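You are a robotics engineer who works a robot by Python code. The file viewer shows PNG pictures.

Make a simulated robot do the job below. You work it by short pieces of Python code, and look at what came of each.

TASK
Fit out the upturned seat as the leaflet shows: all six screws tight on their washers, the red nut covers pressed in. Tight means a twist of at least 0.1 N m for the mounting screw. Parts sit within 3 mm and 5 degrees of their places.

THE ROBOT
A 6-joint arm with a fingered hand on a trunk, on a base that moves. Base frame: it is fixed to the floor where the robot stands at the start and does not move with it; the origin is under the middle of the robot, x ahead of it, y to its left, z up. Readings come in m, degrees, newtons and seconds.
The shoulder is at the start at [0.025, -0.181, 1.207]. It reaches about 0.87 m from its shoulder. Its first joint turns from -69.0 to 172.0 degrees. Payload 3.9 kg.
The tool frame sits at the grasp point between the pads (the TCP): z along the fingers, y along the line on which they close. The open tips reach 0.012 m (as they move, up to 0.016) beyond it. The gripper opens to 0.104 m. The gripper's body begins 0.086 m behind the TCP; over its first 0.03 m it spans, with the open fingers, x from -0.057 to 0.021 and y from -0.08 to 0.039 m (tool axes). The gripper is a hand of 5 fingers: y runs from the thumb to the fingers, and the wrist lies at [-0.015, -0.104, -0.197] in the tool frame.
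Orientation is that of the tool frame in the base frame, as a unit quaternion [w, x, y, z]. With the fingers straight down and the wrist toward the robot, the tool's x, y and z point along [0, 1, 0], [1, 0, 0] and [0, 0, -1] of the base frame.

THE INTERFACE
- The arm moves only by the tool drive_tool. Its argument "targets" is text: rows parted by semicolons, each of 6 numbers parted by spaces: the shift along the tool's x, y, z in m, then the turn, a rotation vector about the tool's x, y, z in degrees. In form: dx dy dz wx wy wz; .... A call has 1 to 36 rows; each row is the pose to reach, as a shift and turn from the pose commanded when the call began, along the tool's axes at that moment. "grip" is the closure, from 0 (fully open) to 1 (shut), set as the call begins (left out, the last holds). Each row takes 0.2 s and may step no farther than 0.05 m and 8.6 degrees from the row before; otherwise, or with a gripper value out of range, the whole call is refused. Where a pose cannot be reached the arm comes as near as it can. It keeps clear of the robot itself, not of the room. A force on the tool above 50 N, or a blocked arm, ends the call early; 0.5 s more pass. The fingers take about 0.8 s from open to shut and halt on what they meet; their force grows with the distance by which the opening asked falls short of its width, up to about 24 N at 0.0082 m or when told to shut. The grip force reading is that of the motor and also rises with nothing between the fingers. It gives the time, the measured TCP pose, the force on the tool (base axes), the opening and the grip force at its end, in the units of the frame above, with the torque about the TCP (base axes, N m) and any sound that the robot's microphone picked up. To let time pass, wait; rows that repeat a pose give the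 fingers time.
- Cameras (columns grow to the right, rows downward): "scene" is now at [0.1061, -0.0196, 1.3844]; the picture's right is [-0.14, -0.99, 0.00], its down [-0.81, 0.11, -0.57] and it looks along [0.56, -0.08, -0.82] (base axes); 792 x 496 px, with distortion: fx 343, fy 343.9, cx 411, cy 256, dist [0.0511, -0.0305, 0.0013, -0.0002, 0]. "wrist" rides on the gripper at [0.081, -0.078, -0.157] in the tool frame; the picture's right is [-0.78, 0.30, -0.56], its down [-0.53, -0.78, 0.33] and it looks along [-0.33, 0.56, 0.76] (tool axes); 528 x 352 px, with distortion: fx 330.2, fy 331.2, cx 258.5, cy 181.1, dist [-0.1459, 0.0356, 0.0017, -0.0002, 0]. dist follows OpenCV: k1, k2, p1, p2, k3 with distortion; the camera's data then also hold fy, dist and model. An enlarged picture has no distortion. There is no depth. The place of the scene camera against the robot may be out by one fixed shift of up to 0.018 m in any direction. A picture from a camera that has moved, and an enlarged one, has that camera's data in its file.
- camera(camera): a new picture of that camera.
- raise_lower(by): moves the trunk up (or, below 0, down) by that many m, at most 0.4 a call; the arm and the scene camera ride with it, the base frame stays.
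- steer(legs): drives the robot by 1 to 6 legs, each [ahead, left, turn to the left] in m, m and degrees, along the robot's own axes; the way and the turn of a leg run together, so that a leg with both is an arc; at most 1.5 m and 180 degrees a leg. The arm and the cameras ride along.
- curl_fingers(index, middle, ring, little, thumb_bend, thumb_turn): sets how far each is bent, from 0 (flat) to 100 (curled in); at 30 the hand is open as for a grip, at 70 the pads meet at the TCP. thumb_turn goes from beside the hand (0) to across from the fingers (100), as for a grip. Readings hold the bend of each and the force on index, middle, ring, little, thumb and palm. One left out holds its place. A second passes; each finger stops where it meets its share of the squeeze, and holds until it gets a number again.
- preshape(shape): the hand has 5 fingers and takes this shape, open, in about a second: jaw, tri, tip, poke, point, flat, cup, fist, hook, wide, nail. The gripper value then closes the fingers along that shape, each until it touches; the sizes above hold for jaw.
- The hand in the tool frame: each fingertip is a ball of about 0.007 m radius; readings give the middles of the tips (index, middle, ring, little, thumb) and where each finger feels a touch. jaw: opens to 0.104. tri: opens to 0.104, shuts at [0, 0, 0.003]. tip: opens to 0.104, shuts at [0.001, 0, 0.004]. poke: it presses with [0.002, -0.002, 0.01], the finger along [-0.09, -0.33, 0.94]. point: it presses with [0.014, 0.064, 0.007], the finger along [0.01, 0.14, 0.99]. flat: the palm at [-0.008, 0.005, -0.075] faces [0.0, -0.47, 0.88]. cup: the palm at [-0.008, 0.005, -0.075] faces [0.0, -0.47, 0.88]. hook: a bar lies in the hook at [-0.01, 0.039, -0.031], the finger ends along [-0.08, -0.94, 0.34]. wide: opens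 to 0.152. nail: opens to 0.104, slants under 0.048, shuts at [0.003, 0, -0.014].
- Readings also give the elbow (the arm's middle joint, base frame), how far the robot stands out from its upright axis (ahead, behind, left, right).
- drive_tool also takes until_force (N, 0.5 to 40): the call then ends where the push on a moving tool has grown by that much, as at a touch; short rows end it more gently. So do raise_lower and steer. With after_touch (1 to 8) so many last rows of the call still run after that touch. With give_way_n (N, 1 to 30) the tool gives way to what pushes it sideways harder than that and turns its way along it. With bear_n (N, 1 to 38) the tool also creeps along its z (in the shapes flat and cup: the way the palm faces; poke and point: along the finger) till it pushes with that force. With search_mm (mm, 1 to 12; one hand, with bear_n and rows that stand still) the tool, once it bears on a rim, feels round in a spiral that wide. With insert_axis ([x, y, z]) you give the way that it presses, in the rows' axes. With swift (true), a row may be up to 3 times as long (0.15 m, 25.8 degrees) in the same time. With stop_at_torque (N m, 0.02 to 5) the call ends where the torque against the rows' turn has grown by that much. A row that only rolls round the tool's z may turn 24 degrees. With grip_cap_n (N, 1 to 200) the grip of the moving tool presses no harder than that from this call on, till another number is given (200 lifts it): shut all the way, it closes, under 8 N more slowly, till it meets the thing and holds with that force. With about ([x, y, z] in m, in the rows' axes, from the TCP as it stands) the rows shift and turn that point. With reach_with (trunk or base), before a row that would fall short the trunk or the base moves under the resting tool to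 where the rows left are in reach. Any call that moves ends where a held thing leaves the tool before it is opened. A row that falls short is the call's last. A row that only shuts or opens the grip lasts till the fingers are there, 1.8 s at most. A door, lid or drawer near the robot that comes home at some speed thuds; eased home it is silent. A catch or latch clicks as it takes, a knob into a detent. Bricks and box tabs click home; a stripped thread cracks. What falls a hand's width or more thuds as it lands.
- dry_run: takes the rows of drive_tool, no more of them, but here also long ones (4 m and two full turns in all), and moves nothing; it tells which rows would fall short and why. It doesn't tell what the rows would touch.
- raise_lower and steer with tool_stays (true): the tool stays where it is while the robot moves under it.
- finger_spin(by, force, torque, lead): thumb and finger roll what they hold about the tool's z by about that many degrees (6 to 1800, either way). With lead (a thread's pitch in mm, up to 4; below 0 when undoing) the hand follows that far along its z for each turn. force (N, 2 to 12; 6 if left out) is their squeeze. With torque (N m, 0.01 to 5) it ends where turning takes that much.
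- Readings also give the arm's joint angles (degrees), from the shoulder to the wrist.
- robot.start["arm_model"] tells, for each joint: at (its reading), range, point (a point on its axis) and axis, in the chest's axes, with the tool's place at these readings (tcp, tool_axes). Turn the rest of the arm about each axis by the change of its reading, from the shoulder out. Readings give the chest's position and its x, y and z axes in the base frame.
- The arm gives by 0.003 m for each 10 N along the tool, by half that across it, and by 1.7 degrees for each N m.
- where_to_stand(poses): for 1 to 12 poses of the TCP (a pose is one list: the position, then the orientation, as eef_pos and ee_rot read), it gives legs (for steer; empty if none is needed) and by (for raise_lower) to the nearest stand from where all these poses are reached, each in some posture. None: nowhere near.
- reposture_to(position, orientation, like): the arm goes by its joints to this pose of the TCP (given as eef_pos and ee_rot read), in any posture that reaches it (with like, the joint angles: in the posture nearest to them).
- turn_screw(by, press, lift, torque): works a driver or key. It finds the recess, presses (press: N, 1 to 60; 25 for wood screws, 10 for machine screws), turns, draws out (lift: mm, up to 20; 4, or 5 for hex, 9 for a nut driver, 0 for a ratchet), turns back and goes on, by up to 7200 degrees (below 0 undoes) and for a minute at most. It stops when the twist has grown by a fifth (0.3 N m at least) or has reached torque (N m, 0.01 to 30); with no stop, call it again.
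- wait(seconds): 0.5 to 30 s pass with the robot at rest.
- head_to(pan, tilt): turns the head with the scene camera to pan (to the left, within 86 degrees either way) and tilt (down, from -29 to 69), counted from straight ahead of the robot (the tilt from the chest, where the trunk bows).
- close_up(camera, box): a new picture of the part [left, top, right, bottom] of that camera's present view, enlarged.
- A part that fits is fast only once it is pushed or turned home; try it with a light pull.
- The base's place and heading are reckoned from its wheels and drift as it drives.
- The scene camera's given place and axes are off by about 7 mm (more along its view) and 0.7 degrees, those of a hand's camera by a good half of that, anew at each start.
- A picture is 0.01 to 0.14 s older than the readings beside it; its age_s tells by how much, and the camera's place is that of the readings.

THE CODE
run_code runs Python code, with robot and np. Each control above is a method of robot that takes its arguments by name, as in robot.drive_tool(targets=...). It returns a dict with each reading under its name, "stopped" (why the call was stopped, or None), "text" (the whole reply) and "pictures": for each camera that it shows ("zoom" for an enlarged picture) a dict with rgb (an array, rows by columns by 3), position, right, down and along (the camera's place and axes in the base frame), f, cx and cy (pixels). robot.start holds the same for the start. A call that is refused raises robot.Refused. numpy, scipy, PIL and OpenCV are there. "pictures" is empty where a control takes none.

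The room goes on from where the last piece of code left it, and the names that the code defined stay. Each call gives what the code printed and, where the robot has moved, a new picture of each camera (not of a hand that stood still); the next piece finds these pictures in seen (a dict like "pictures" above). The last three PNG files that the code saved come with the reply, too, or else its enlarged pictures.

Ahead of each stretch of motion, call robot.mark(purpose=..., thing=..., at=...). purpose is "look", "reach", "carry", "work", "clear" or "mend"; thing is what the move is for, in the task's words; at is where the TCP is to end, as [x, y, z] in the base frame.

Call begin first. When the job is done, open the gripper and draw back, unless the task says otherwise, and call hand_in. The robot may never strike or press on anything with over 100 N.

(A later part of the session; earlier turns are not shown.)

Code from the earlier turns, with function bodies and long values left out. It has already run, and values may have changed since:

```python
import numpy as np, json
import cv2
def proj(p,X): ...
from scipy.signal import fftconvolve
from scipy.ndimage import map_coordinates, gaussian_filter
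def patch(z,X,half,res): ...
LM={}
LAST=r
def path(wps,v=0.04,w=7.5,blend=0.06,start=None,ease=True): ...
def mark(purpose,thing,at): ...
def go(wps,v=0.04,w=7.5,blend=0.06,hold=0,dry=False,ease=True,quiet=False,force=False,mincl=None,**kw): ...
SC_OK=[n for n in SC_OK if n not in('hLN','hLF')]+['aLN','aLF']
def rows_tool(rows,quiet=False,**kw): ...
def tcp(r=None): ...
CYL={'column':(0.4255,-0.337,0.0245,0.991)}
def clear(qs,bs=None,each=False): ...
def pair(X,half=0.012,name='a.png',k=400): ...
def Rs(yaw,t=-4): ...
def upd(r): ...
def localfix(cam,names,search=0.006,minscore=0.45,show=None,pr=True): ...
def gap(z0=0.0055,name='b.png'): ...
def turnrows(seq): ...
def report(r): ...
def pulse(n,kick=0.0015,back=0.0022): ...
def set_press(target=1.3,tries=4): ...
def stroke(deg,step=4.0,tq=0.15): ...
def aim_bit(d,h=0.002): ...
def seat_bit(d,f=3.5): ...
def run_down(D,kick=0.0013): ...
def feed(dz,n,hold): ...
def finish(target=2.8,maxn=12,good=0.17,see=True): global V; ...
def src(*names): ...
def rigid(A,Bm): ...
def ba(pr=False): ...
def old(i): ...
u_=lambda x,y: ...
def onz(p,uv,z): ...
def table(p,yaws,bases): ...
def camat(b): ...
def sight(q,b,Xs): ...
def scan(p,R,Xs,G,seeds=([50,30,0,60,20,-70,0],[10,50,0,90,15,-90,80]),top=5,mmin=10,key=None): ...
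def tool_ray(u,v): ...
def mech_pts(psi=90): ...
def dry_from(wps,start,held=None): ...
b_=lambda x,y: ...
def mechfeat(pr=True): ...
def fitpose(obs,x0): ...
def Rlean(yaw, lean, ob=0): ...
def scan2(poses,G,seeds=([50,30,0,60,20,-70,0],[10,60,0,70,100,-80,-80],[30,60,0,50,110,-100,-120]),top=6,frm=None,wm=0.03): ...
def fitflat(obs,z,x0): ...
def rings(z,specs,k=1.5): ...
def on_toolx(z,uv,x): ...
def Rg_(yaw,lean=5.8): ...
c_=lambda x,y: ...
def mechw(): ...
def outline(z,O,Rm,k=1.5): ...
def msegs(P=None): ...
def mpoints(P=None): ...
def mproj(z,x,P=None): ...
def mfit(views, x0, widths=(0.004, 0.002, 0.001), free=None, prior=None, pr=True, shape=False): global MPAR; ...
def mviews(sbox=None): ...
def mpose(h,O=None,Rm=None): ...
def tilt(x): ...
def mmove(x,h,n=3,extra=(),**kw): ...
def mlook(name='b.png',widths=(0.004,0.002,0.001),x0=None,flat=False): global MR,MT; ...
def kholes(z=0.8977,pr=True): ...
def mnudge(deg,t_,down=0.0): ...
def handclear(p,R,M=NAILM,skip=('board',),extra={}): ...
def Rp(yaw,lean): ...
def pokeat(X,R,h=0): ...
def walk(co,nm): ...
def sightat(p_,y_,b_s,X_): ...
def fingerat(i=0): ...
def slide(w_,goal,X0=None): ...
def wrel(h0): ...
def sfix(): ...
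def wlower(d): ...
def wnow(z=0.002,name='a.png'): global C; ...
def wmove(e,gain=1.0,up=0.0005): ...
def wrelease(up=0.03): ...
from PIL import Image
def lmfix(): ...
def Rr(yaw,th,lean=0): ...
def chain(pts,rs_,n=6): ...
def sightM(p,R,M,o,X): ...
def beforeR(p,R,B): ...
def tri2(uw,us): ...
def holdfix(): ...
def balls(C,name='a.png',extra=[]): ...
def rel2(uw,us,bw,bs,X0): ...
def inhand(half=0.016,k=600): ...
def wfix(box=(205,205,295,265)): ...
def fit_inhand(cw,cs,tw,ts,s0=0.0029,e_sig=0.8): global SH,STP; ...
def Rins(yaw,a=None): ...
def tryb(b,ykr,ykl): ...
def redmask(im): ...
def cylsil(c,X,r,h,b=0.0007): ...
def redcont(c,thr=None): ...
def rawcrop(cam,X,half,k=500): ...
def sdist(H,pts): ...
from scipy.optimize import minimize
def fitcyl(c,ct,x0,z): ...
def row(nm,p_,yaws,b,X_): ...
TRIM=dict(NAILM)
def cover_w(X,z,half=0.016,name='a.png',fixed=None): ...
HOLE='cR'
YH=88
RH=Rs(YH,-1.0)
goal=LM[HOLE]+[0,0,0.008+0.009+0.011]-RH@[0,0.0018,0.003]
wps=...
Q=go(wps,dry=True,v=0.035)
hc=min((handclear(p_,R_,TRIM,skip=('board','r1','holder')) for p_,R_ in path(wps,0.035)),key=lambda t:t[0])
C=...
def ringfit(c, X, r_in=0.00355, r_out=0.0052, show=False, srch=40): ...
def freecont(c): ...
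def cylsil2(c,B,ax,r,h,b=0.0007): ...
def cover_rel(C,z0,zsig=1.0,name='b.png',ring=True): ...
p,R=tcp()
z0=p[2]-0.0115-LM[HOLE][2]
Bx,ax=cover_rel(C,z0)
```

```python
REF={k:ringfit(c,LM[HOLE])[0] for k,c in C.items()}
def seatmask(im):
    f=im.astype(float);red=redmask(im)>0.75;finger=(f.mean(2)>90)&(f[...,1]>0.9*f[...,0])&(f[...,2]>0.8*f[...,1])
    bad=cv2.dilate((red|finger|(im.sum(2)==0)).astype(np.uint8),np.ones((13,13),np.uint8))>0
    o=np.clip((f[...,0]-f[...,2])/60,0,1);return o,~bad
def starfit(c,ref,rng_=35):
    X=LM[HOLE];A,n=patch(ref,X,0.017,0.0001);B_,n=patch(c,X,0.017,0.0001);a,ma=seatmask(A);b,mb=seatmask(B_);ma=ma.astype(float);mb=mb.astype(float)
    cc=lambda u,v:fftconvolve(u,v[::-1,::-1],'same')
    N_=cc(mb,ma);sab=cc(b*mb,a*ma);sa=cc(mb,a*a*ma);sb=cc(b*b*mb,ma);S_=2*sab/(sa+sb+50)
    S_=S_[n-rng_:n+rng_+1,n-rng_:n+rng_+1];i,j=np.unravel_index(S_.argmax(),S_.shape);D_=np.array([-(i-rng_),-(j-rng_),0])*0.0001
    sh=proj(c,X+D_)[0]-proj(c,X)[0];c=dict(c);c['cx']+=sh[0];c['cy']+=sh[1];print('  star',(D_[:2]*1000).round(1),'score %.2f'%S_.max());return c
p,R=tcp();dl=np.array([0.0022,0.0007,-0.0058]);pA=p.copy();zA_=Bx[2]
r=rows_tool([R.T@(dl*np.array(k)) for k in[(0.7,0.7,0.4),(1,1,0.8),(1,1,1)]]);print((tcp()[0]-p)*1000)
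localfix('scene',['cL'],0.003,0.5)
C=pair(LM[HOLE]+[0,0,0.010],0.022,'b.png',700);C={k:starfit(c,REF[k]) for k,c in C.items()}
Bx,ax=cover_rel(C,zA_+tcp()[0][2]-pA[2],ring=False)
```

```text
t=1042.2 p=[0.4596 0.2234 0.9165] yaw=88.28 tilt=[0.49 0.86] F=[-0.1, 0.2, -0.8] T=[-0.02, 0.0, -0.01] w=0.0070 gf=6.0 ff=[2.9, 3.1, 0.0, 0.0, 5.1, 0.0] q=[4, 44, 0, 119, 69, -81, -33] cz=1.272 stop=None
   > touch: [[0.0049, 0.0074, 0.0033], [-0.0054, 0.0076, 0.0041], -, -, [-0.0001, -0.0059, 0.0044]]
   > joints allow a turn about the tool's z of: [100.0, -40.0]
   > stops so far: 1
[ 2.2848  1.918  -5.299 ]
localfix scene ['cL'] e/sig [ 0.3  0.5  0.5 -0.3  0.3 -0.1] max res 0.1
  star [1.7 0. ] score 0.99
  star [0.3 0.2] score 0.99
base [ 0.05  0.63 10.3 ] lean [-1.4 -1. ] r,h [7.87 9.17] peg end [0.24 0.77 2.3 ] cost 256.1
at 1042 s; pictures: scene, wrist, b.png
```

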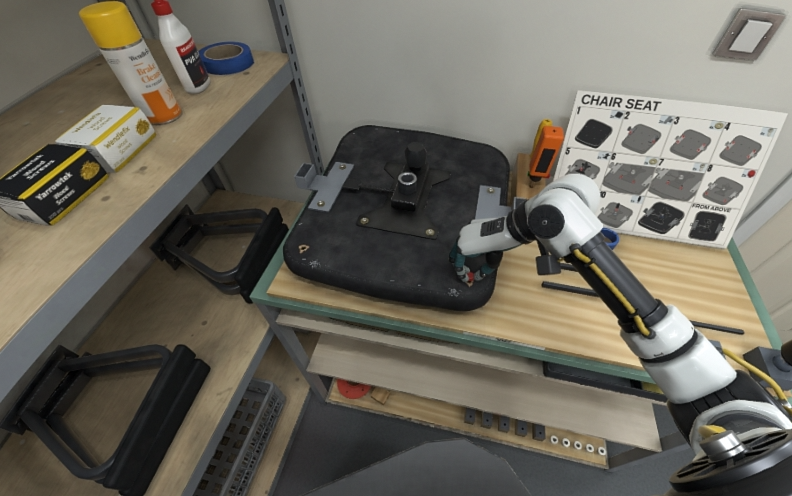

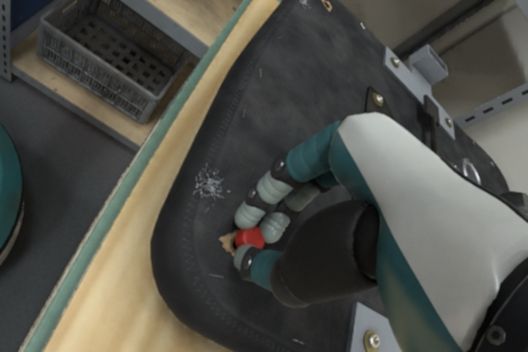

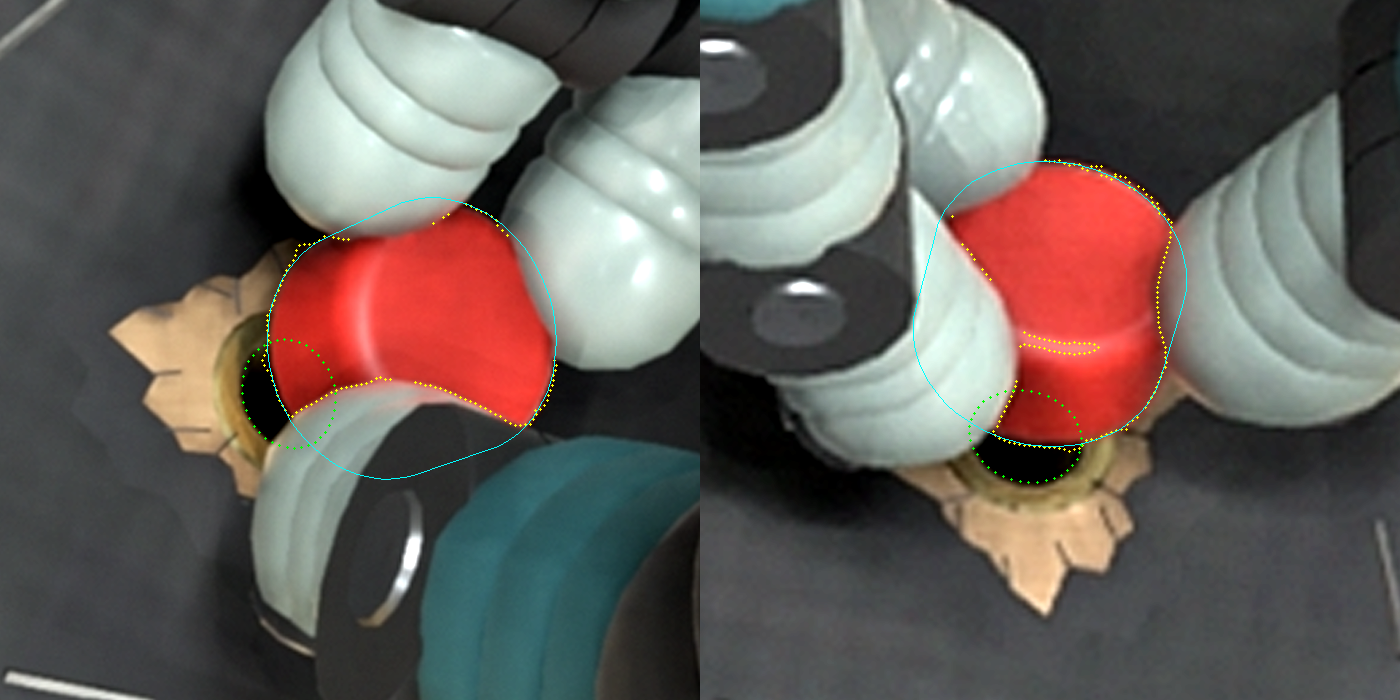

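```python
p,R=tcp()
r=rows_tool([R.T@np.array([-0.0001,-0.0008,-z_]) for z_ in(0.001,0.002,0.003,0.0042,0.0055,0.007,0.0085,0.01,0.0112)],until_force=3.0);print((tcp()[0]-p)*1000,r['fingertips']);print(r['text'][-400:])
localfix('scene',['cL'],0.003,0.5)
C=pair(LM[HOLE]+[0,0,0.006],0.022,'b.png',700);C={k:starfit(c,REF[k]) for k,c in C.items()}
Bx,ax=cover_rel(C,zA_+tcp()[0][2]-pA[2],ring=False)
```

```text
t=1044.2 p=[0.4588 0.2217 0.9126] yaw=88.20 tilt=[0.47 0.84] F=[0.0, 0.3, 0.2] T=[0.01, 0.02, -0.02] w=0.0070 gf=5.9 ff=[2.5, 3.4, 0.1, 0.0, 4.9, 0.1] q=[4, 44, 0, 118, 69, -80, -33] cz=1.272 stop=stopped in row 7: the force on the tool changed by as much as was asked; the commanded pose now lies on the row's line, as far along as the tool got
   > touch: [[0.0052, 0.0061, 0.0043], [-0.0049, 0.0077, 0.0078], -, -, [-0.001, -0.0055, 0.0029]]
   > joints allow a turn about the tool's z of: [100.0, -40.0]
   > stops so far: 1
   > stopped in row 7: the force on the tool changed by as much as was asked; the commanded pose now lies on the row's line, as far along as the tool got
[-0.7732 -1.7633 -3.862 ] [[0.0082, 0.0089, 0.0032], [-0.0093, 0.0111, 0.0036], [-0.0251, -0.0039, -0.0648], [-0.0366, -0.0055, -0.0703], [-0.0008, -0.0097, 0.0022]]
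heading: [-0.0358, 0.2466, 32.8]
stands out: [0.472, 0.312, 0.289, 0.49]
chest position: [-0.0548, 0.228, 1.2723]
chest axes: [[0.8418, 0.5395, -0.0192], [-0.5395, 0.842, 0.0033], [0.0179, 0.0075, 0.9998]]
head pan, tilt: [-19.9, 50.0]
stops so far: 1
stopped in row 7: the force on the tool changed by as much as was asked; the commanded pose now lies on the row's line, as far along as the tool got
localfix scene ['cL'] e/sig [ 0.3  0.4  0.4 -0.2  0.2 -0. ] max res 0.1
  star [ 1.1 -0.4] score 0.99
  star [0.3 0.2] score 0.99
base [-0.42 -0.61  7.04] lean [-3.8 -3.5] r,h [7.82 9.05] peg end [ 0.11 -0.13 -0.92] cost 329.8
at 1044 s; pictures: scene, wrist, b.png
```

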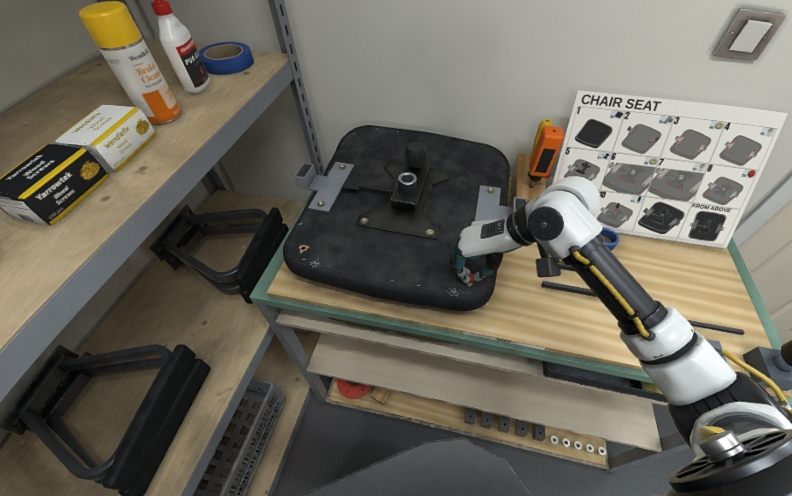

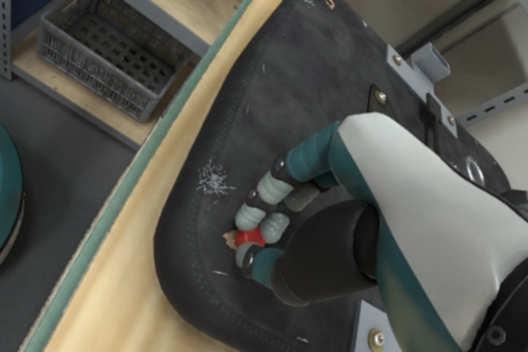

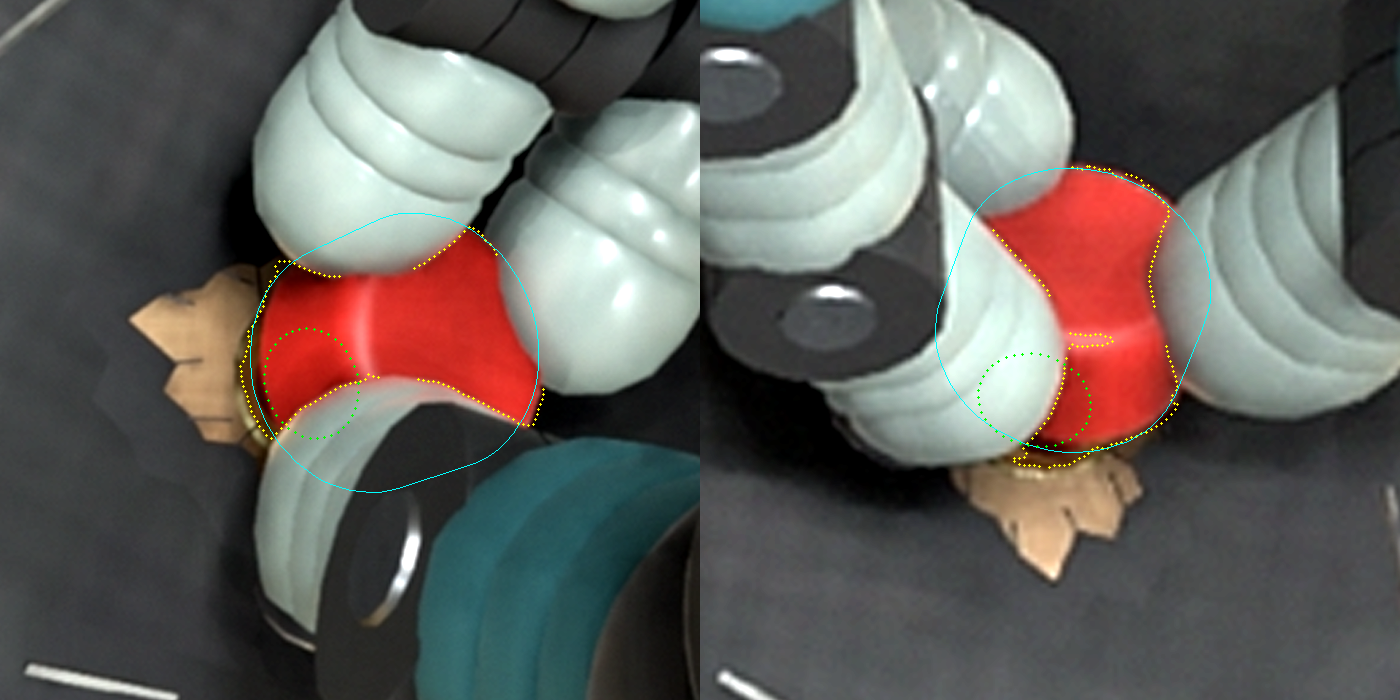

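```python
a=rawcrop('wrist',LM[HOLE]+[0,0,0.009],0.016,800);b=rawcrop('scene',LM[HOLE]+[0,0,0.009],0.016,800)
g=lambda im:np.clip(255*(im/200.)**0.7,0,255).astype(np.uint8)
Image.fromarray(np.hstack([g(a['rgb']),g(b['rgb'])])).save('a.png');print(LAST['text'])
```

```text
clock: 1044.2
eef_pos: [0.464, 0.2246, 0.9124]
ee_rot: [0.004, 0.01, 1.0, 0.008]
force: [0.0, 0.3, 0.2]
wrist_torque: [0.01, 0.02, -0.02]
grip_width: 0.007
grip_force: 5.9
shape: tri
bend: [70.0, 68.0, 100.0, 100.0, 68.0, 100.0]
finger forces: [2.5, 3.4, 0.1, 0.0, 4.9, 0.1]
fingertips: [[0.0082, 0.0089, 0.0032], [-0.0093, 0.0111, 0.0036], [-0.0251, -0.0039, -0.0648], [-0.0366, -0.0055, -0.0703], [-0.0008, -0.0097, 0.0022]]
touch: [[0.0052, 0.0061, 0.0043], [-0.0049, 0.0077, 0.0078], -, -, [-0.001, -0.0055, 0.0029]]
joint angles: [3.5, 43.5, 0.0, 118.4, 68.7, -80.5, -33.2]
elbow: [0.2294, -0.0695, 1.0332]
joints allow a turn about the tool's z of: [100.0, -40.0]
trunk travel left (down, up): [-0.376, 0.081]
robot x, y, heading: [-0.0358, 0.2466, 32.8]
stands out: [0.472, 0.312, 0.289, 0.49]
chest position: [-0.0548, 0.228, 1.2723]
chest axes: [[0.8418, 0.5395, -0.0192], [-0.5395, 0.842, 0.0033], [0.0179, 0.0075, 0.9998]]
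head pan, tilt: [-19.9, 50.0]
stops so far: 1
stopped in row 7: the force on the tool changed by as much as was asked; the commanded pose now lies on the row's line, as far along as the tool got
at 1044 s; pictures: a.png
```

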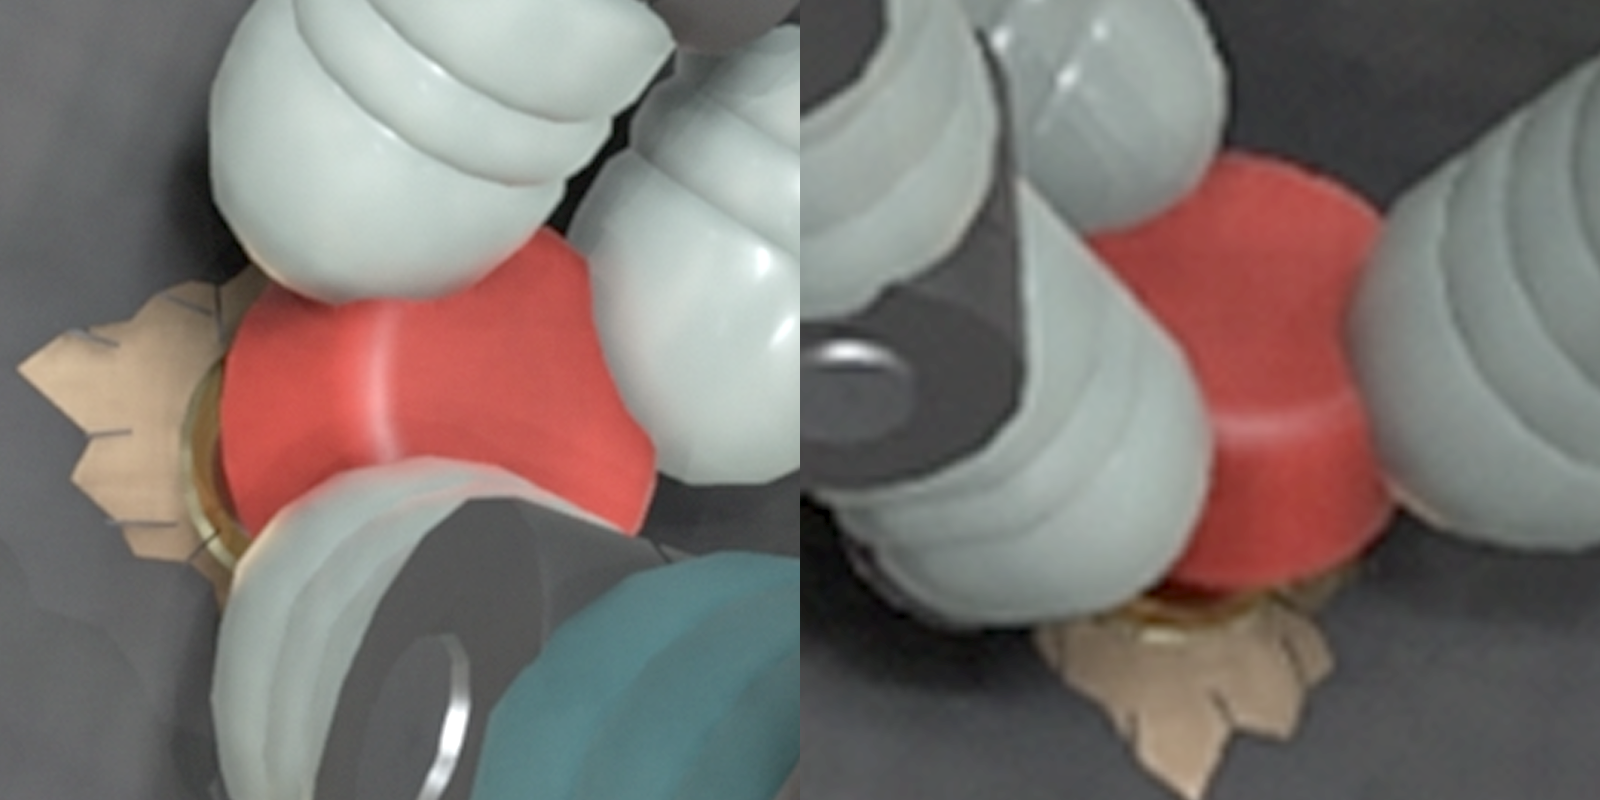

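```python
mark('work','red nut cover',LM[HOLE]+[0,0,0.011])
p,R=tcp()
r=rows_tool([R.T@np.array([0.0004,0.0006,-z_]) for z_ in(0.0008,0.0016,0.0024,0.0032,0.004,0.0048,0.0048,0.0048)],grip=1.0,grip_cap_n=10);print((tcp()[0]-p)*1000,r['fingertips']);print([l for l in r['text'].split('\n') if 'sound' in l or 'click' in l])
localfix('scene',['cL'],0.003,0.5)
C=pair(LM[HOLE]+[0,0,0.006],0.018,'a.png',700)
```

```text
t=1045.8 p=[0.4605 0.2225 0.9077] yaw=88.20 tilt=[0.47 0.85] F=[1.6, 1.0, 2.4] T=[0.02, -0.02, -0.01] w=0.0046 gf=10.3 ff=[5.0, 6.1, 0.0, 0.0, 7.2, 0.0] q=[3, 43, 0, 118, 68, -80, -34] cz=1.272 stop=None
   > mean force: [1.59, 1.72, 1.73]
   > touch: [[0.0065, 0.0073, 0.0034], [-0.0066, 0.0064, 0.0105], -, -, [0.0, -0.0049, 0.0038]]
   > joints allow a turn about the tool's z of: [100.0, -40.0]
   > stops so far: 1
[ 1.709   0.813  -4.8839] [[0.008, 0.0094, 0.0031], [-0.0092, 0.009, 0.0032], [-0.0251, -0.0039, -0.0648], [-0.0366, -0.0055, -0.0703], [-0.0004, -0.0087, 0.0019]]
[]
localfix scene ['cL'] e/sig [ 0.3  0.4  0.4 -0.3  0.3 -0. ] max res 0.1
at 1046 s; pictures: scene, wrist, a.png
```

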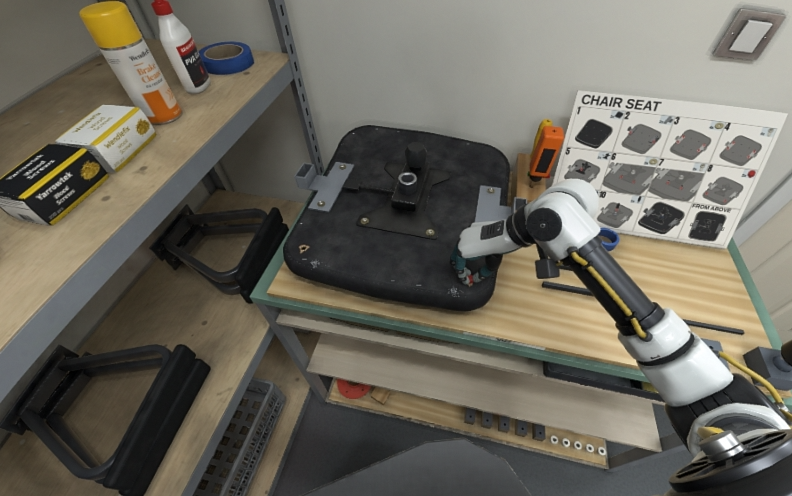

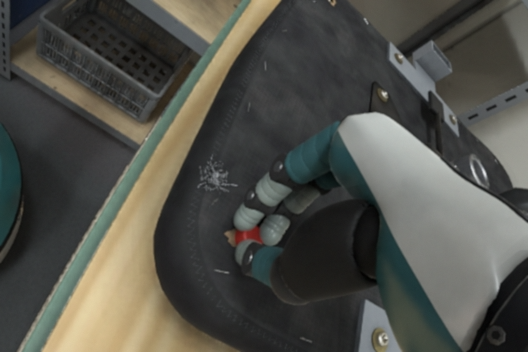

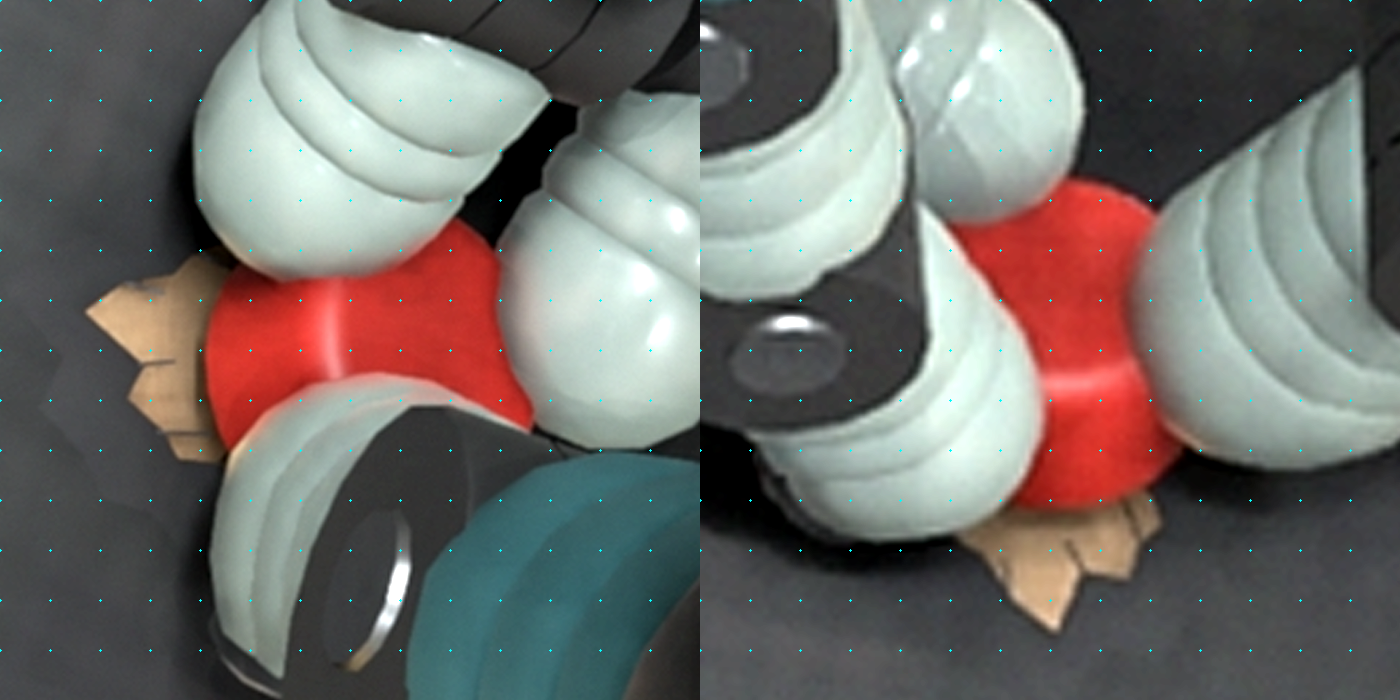

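```python
def redcont(c,thr=None):
    f=gaussian_filter(c['rgb'].astype(float),(1.2,1.2,0));m=(f[...,0]-np.maximum(f[...,1],f[...,2])*1.9)
    cs_,_=cv2.findContours((m>12).astype(np.uint8),cv2.RETR_EXTERNAL,cv2.CHAIN_APPROX_NONE);ct=max(cs_,key=cv2.contourArea)
    H_=cv2.convexHull(ct);ct=ct[:,0].astype(float);return ct[sdist(H_[:,0].astype(np.float32),ct)<2.5]
def cover_now(z0,half=0.018,zsig=2.0):
    global C
    localfix('scene',[n for n in('cL','cR') if n!=HOLE and n in SC_OK],0.003,0.5,pr=False)
    C=pair(LM[HOLE]+[0,0,0.005],half,'a.png',700);C={k:starfit(c,REF[k]) for k,c in C.items()};return cover_rel(C,z0,zsig,ring=False)
Bx,ax=cover_now(0.003)
p,R=tcp()
r=rows_tool([R.T@np.array([0.0004,0.0004,-z_]) for z_ in(0.0008,0.0016,0.0024,0.003,0.003,0.003)]);print((tcp()[0]-p)*1000,r['fingertips']);print([l for l in r['text'].split('\n') if 'sound' in l or 'click' in l])
Bx,ax=cover_now(0.001)
```

```text
star [ 1.4 -0.2] score 0.98
  star [0.2 0.2] score 0.98
base [-0.67 -0.71  3.24] lean [0.6 4. ] r,h [7.65 8.68] peg end [-0.74 -1.26 -4.74] cost 21.2
t=1047.1 p=[0.4602 0.2222 0.9069] yaw=88.16 tilt=[0.45 0.82] F=[1.0, 0.3, 3.4] T=[0.03, -0.05, -0.01] w=0.0038 gf=9.9 ff=[5.6, 6.7, 0.0, 0.0, 8.5, 0.0] q=[4, 42, 0, 118, 68, -81, -34] cz=1.272 stop=None
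   > mean force: [0.92, 0.29, 4.26]
   > touch: [[0.0057, 0.0061, 0.0035], [-0.0056, 0.0073, 0.0093], -, -, [0.0005, -0.0049, 0.0042]]
   > joints allow a turn about the tool's z of: [100.0, -40.0]
   > stops so far: 1
[-0.3088 -0.2415 -0.8767] [[0.0088, 0.0072, 0.0039], [-0.0092, 0.009, 0.0032], [-0.0251, -0.0039, -0.0648], [-0.0366, -0.0055, -0.0703], [0.0001, -0.0083, 0.0027]]
[]
  star [ 1.3 -0.4] score 0.98
  star [0.4 0.3] score 0.98
base [-0.52 -0.66  2.03] lean [-0.3  2.8] r,h [7.59 8.63] peg end [-0.49 -1.06 -5.96] cost 32.1
at 1047 s; pictures: scene, wrist, a.png, b.png
```

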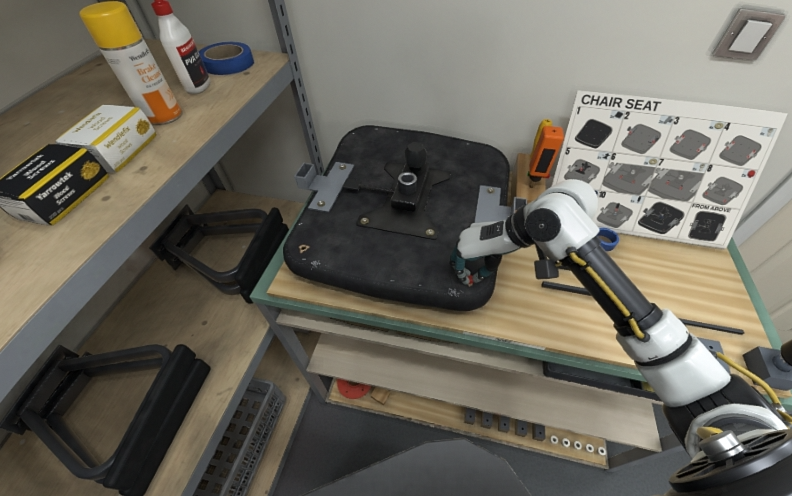

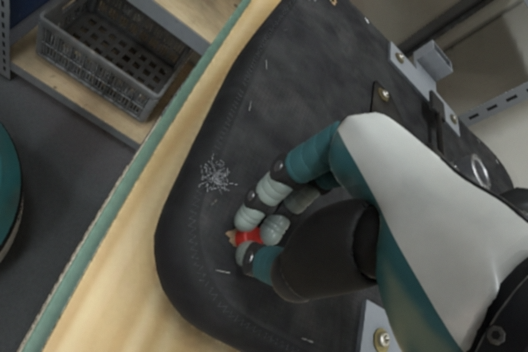

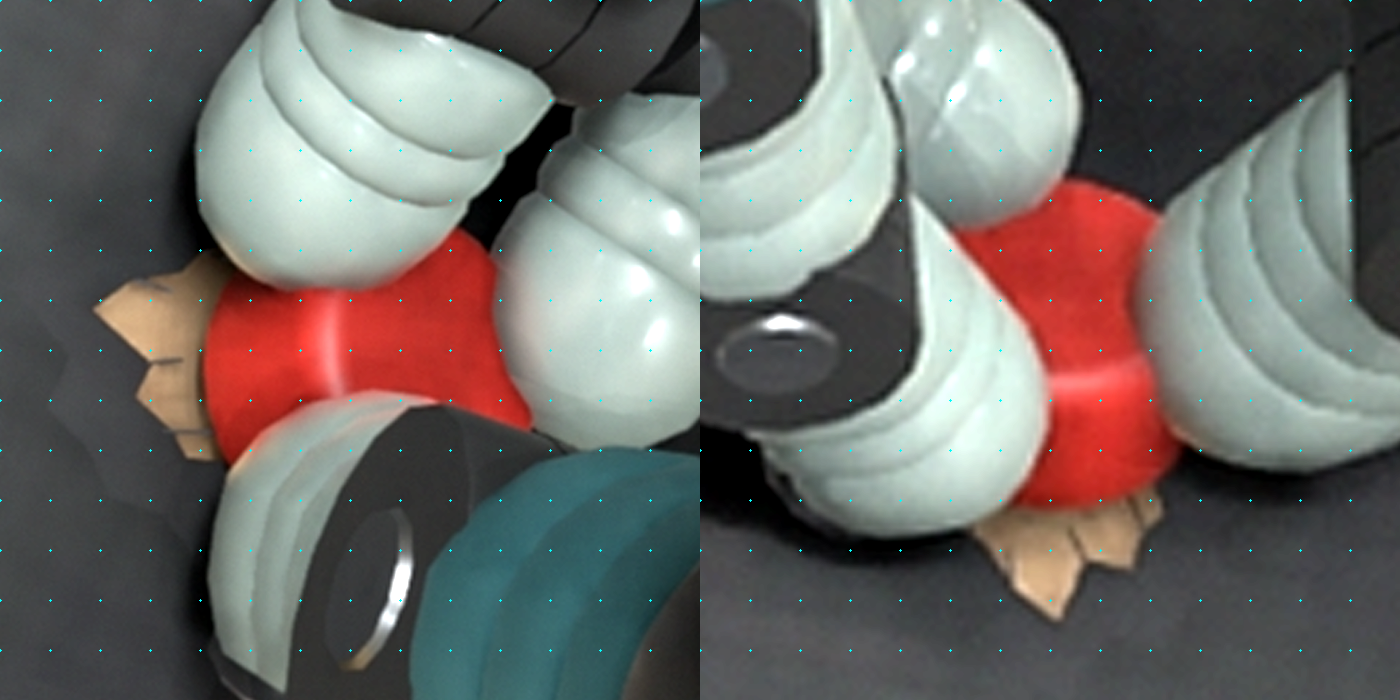

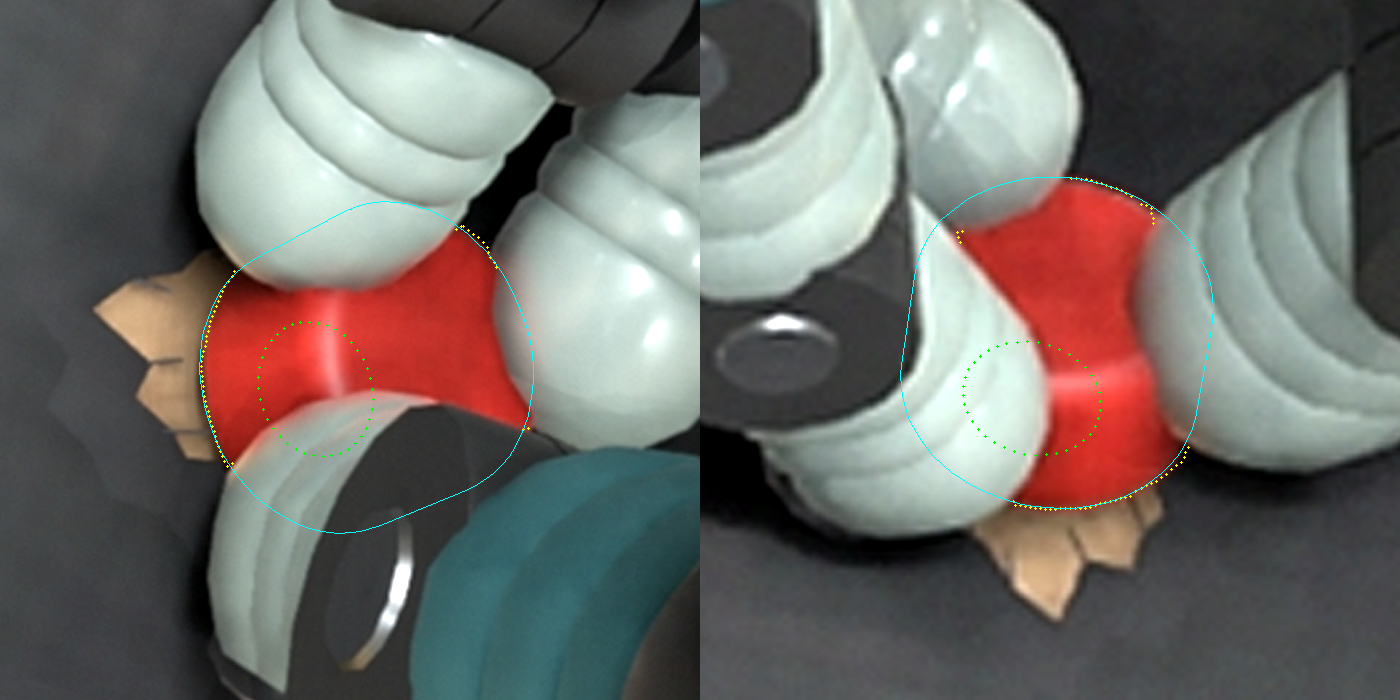

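```python
p,R=tcp()
r=rows_tool([R.T@np.array([0,0,z_]) for z_ in(0,0.001,0.005,0.012)],grip=0.82)
Bx,ax=cover_now(0.001)
Image.open('a.png').save('c.png')
```

```text
t=1049.0 p=[0.4603 0.2234 0.9153] yaw=88.21 tilt=[0.34 0.8 ] F=[0.1, -0.1, -0.1] T=[0.01, -0.01, 0.03] w=0.0191 gf=0.1 ff=[0.1, 0.1, 0.0, 0.0, 0.0, 0.1] q=[4, 44, 0, 118, 69, -81, -33] cz=1.272 stop=None
   > joints allow a turn about the tool's z of: [100.0, -40.0]
   > stops so far: 1
  star [ 0.9 -0.1] score 0.98
  star [0.3 0.2] score 0.98
base [ 0.09 -0.03  1.24] lean [-1.5  0.9] r,h [7.9  8.66] peg end [ 0.31 -0.16 -6.76] cost 46.1
at 1049 s; pictures: scene, wrist, a.png, b.png, c.png
```

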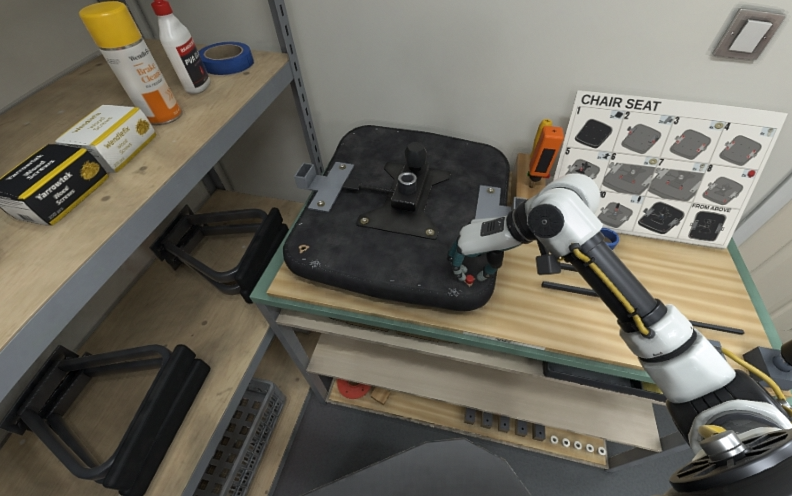

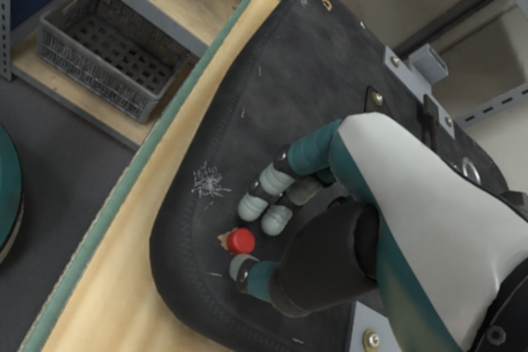

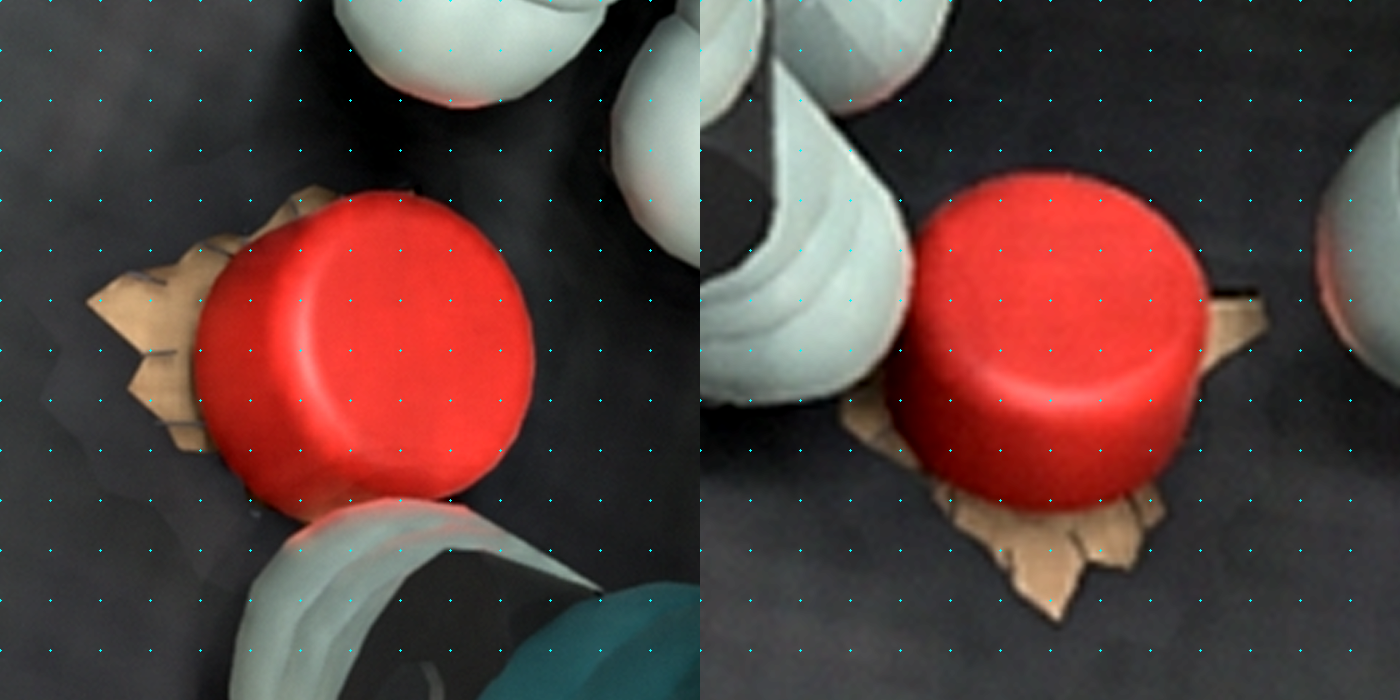

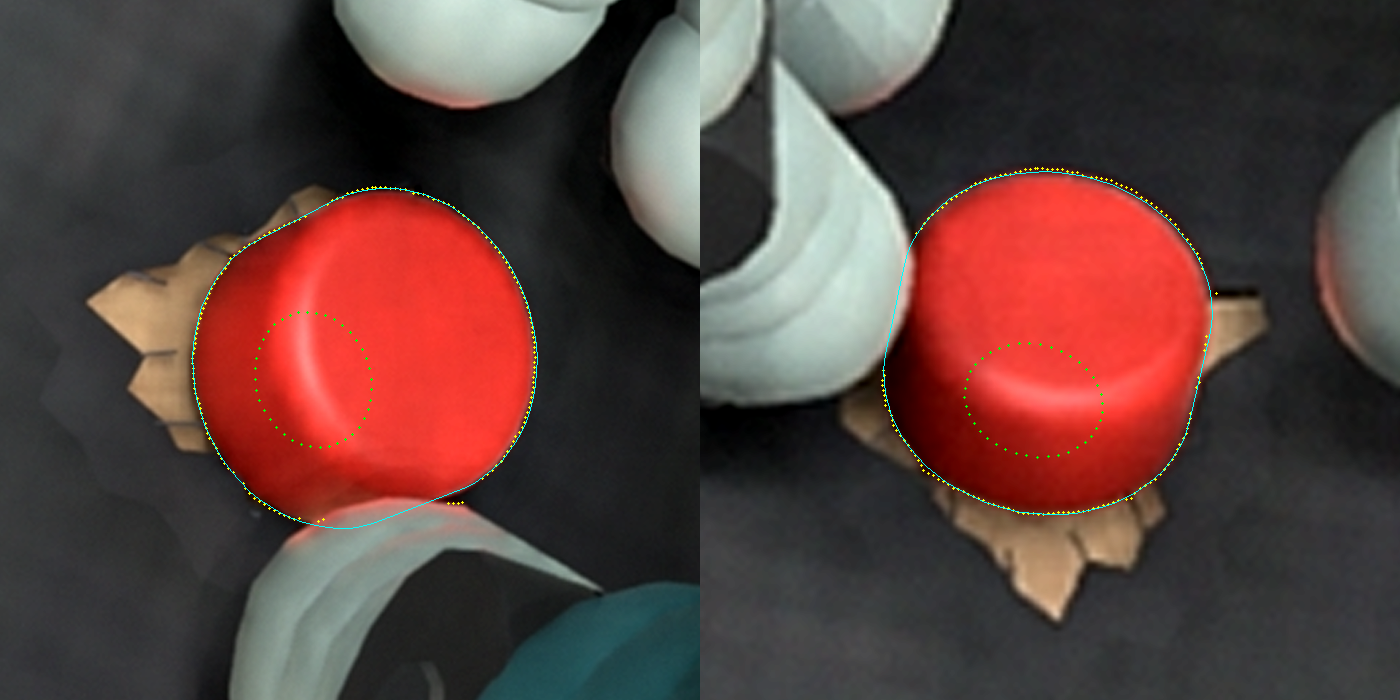

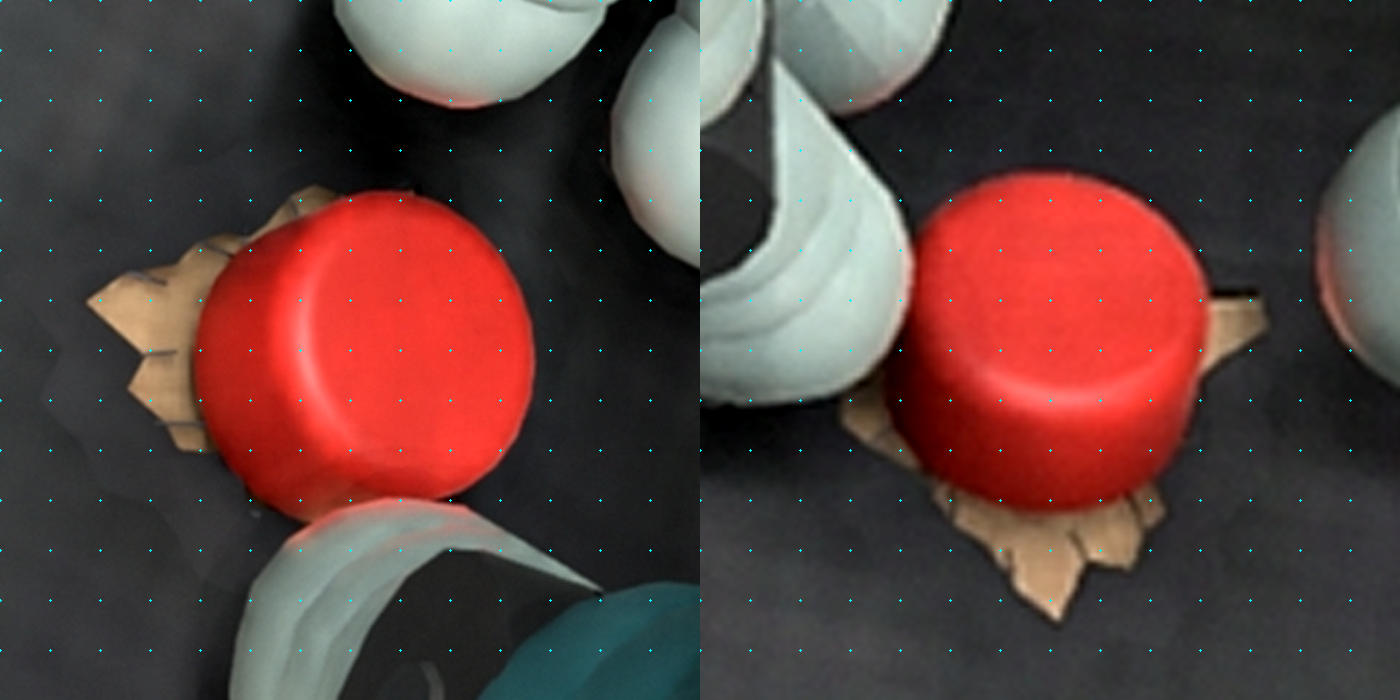

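```python
p,R=tcp()
r=rows_tool([R.T@np.array([-0.001,-0.0005,0.0022])]*3,grip=1.0,grip_cap_n=200);print(r['fingertips'])
p,R=tcp()
r=rows_tool([R.T@np.array([0,0,-z_]) for z_ in np.arange(0.002,0.0165,0.0012)],until_force=18);print((tcp()[0]-p)*1000,r['fingertips']);print([l for l in r['text'].split('\n') if 'sound' in l or 'click' in l or 'heard' in l],[k for k in r if k not in LAST or 'sound' in k])
C=pair(LM[HOLE]+[0,0,0.005],0.018,'a.png',700)
```

```text
t=1050.0 p=[0.459  0.2223 0.9177] yaw=88.08 tilt=[0.47 0.82] F=[0.8, -0.7, 0.5] T=[0.0, 0.01, 0.02] w=0.0000 gf=6.1 ff=[0.0, 0.1, 0.0, 0.0, 0.0, 0.0] q=[4, 44, 0, 119, 69, -81, -32] cz=1.272 stop=None
   > mean force: [-0.1, 0.23, 0.08]
   > joints allow a turn about the tool's z of: [100.0, -40.0]
   > stops so far: 1
[[0.009, 0.004, 0.0037], [-0.0089, 0.0035, 0.0037], [-0.0252, -0.0063, -0.0561], [-0.0365, -0.0078, -0.0619], [0.0, -0.0072, 0.0031]]
t=1053.2 p=[0.4565 0.2218 0.9035] yaw=88.24 tilt=[0.38 0.89] F=[-5.2, -1.9, 2.3] T=[-0.01, -0.01, 0.04] w=0.0000 gf=24.2 ff=[6.4, 2.0, 0.0, 0.0, 0.0, 0.0] q=[3, 42, 0, 117, 68, -80, -35] cz=1.272 stop=None
   > touch: [[0.0023, 0.0001, 0.0011], [-0.008, -0.0025, 0.0], -, -, -]
   > joints allow a turn about the tool's z of: [100.0, -40.0]
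   > stops so far: 1
[ -2.5521  -0.5608 -14.1325] [[0.0046, -0.0081, -0.0009], [-0.0097, -0.0109, -0.0042], [-0.0248, -0.0051, -0.066], [-0.0366, -0.0052, -0.0712], [-0.0011, 0.0201, -0.0098]]
[] []
at 1054 s; pictures: scene, wrist, a.png
```

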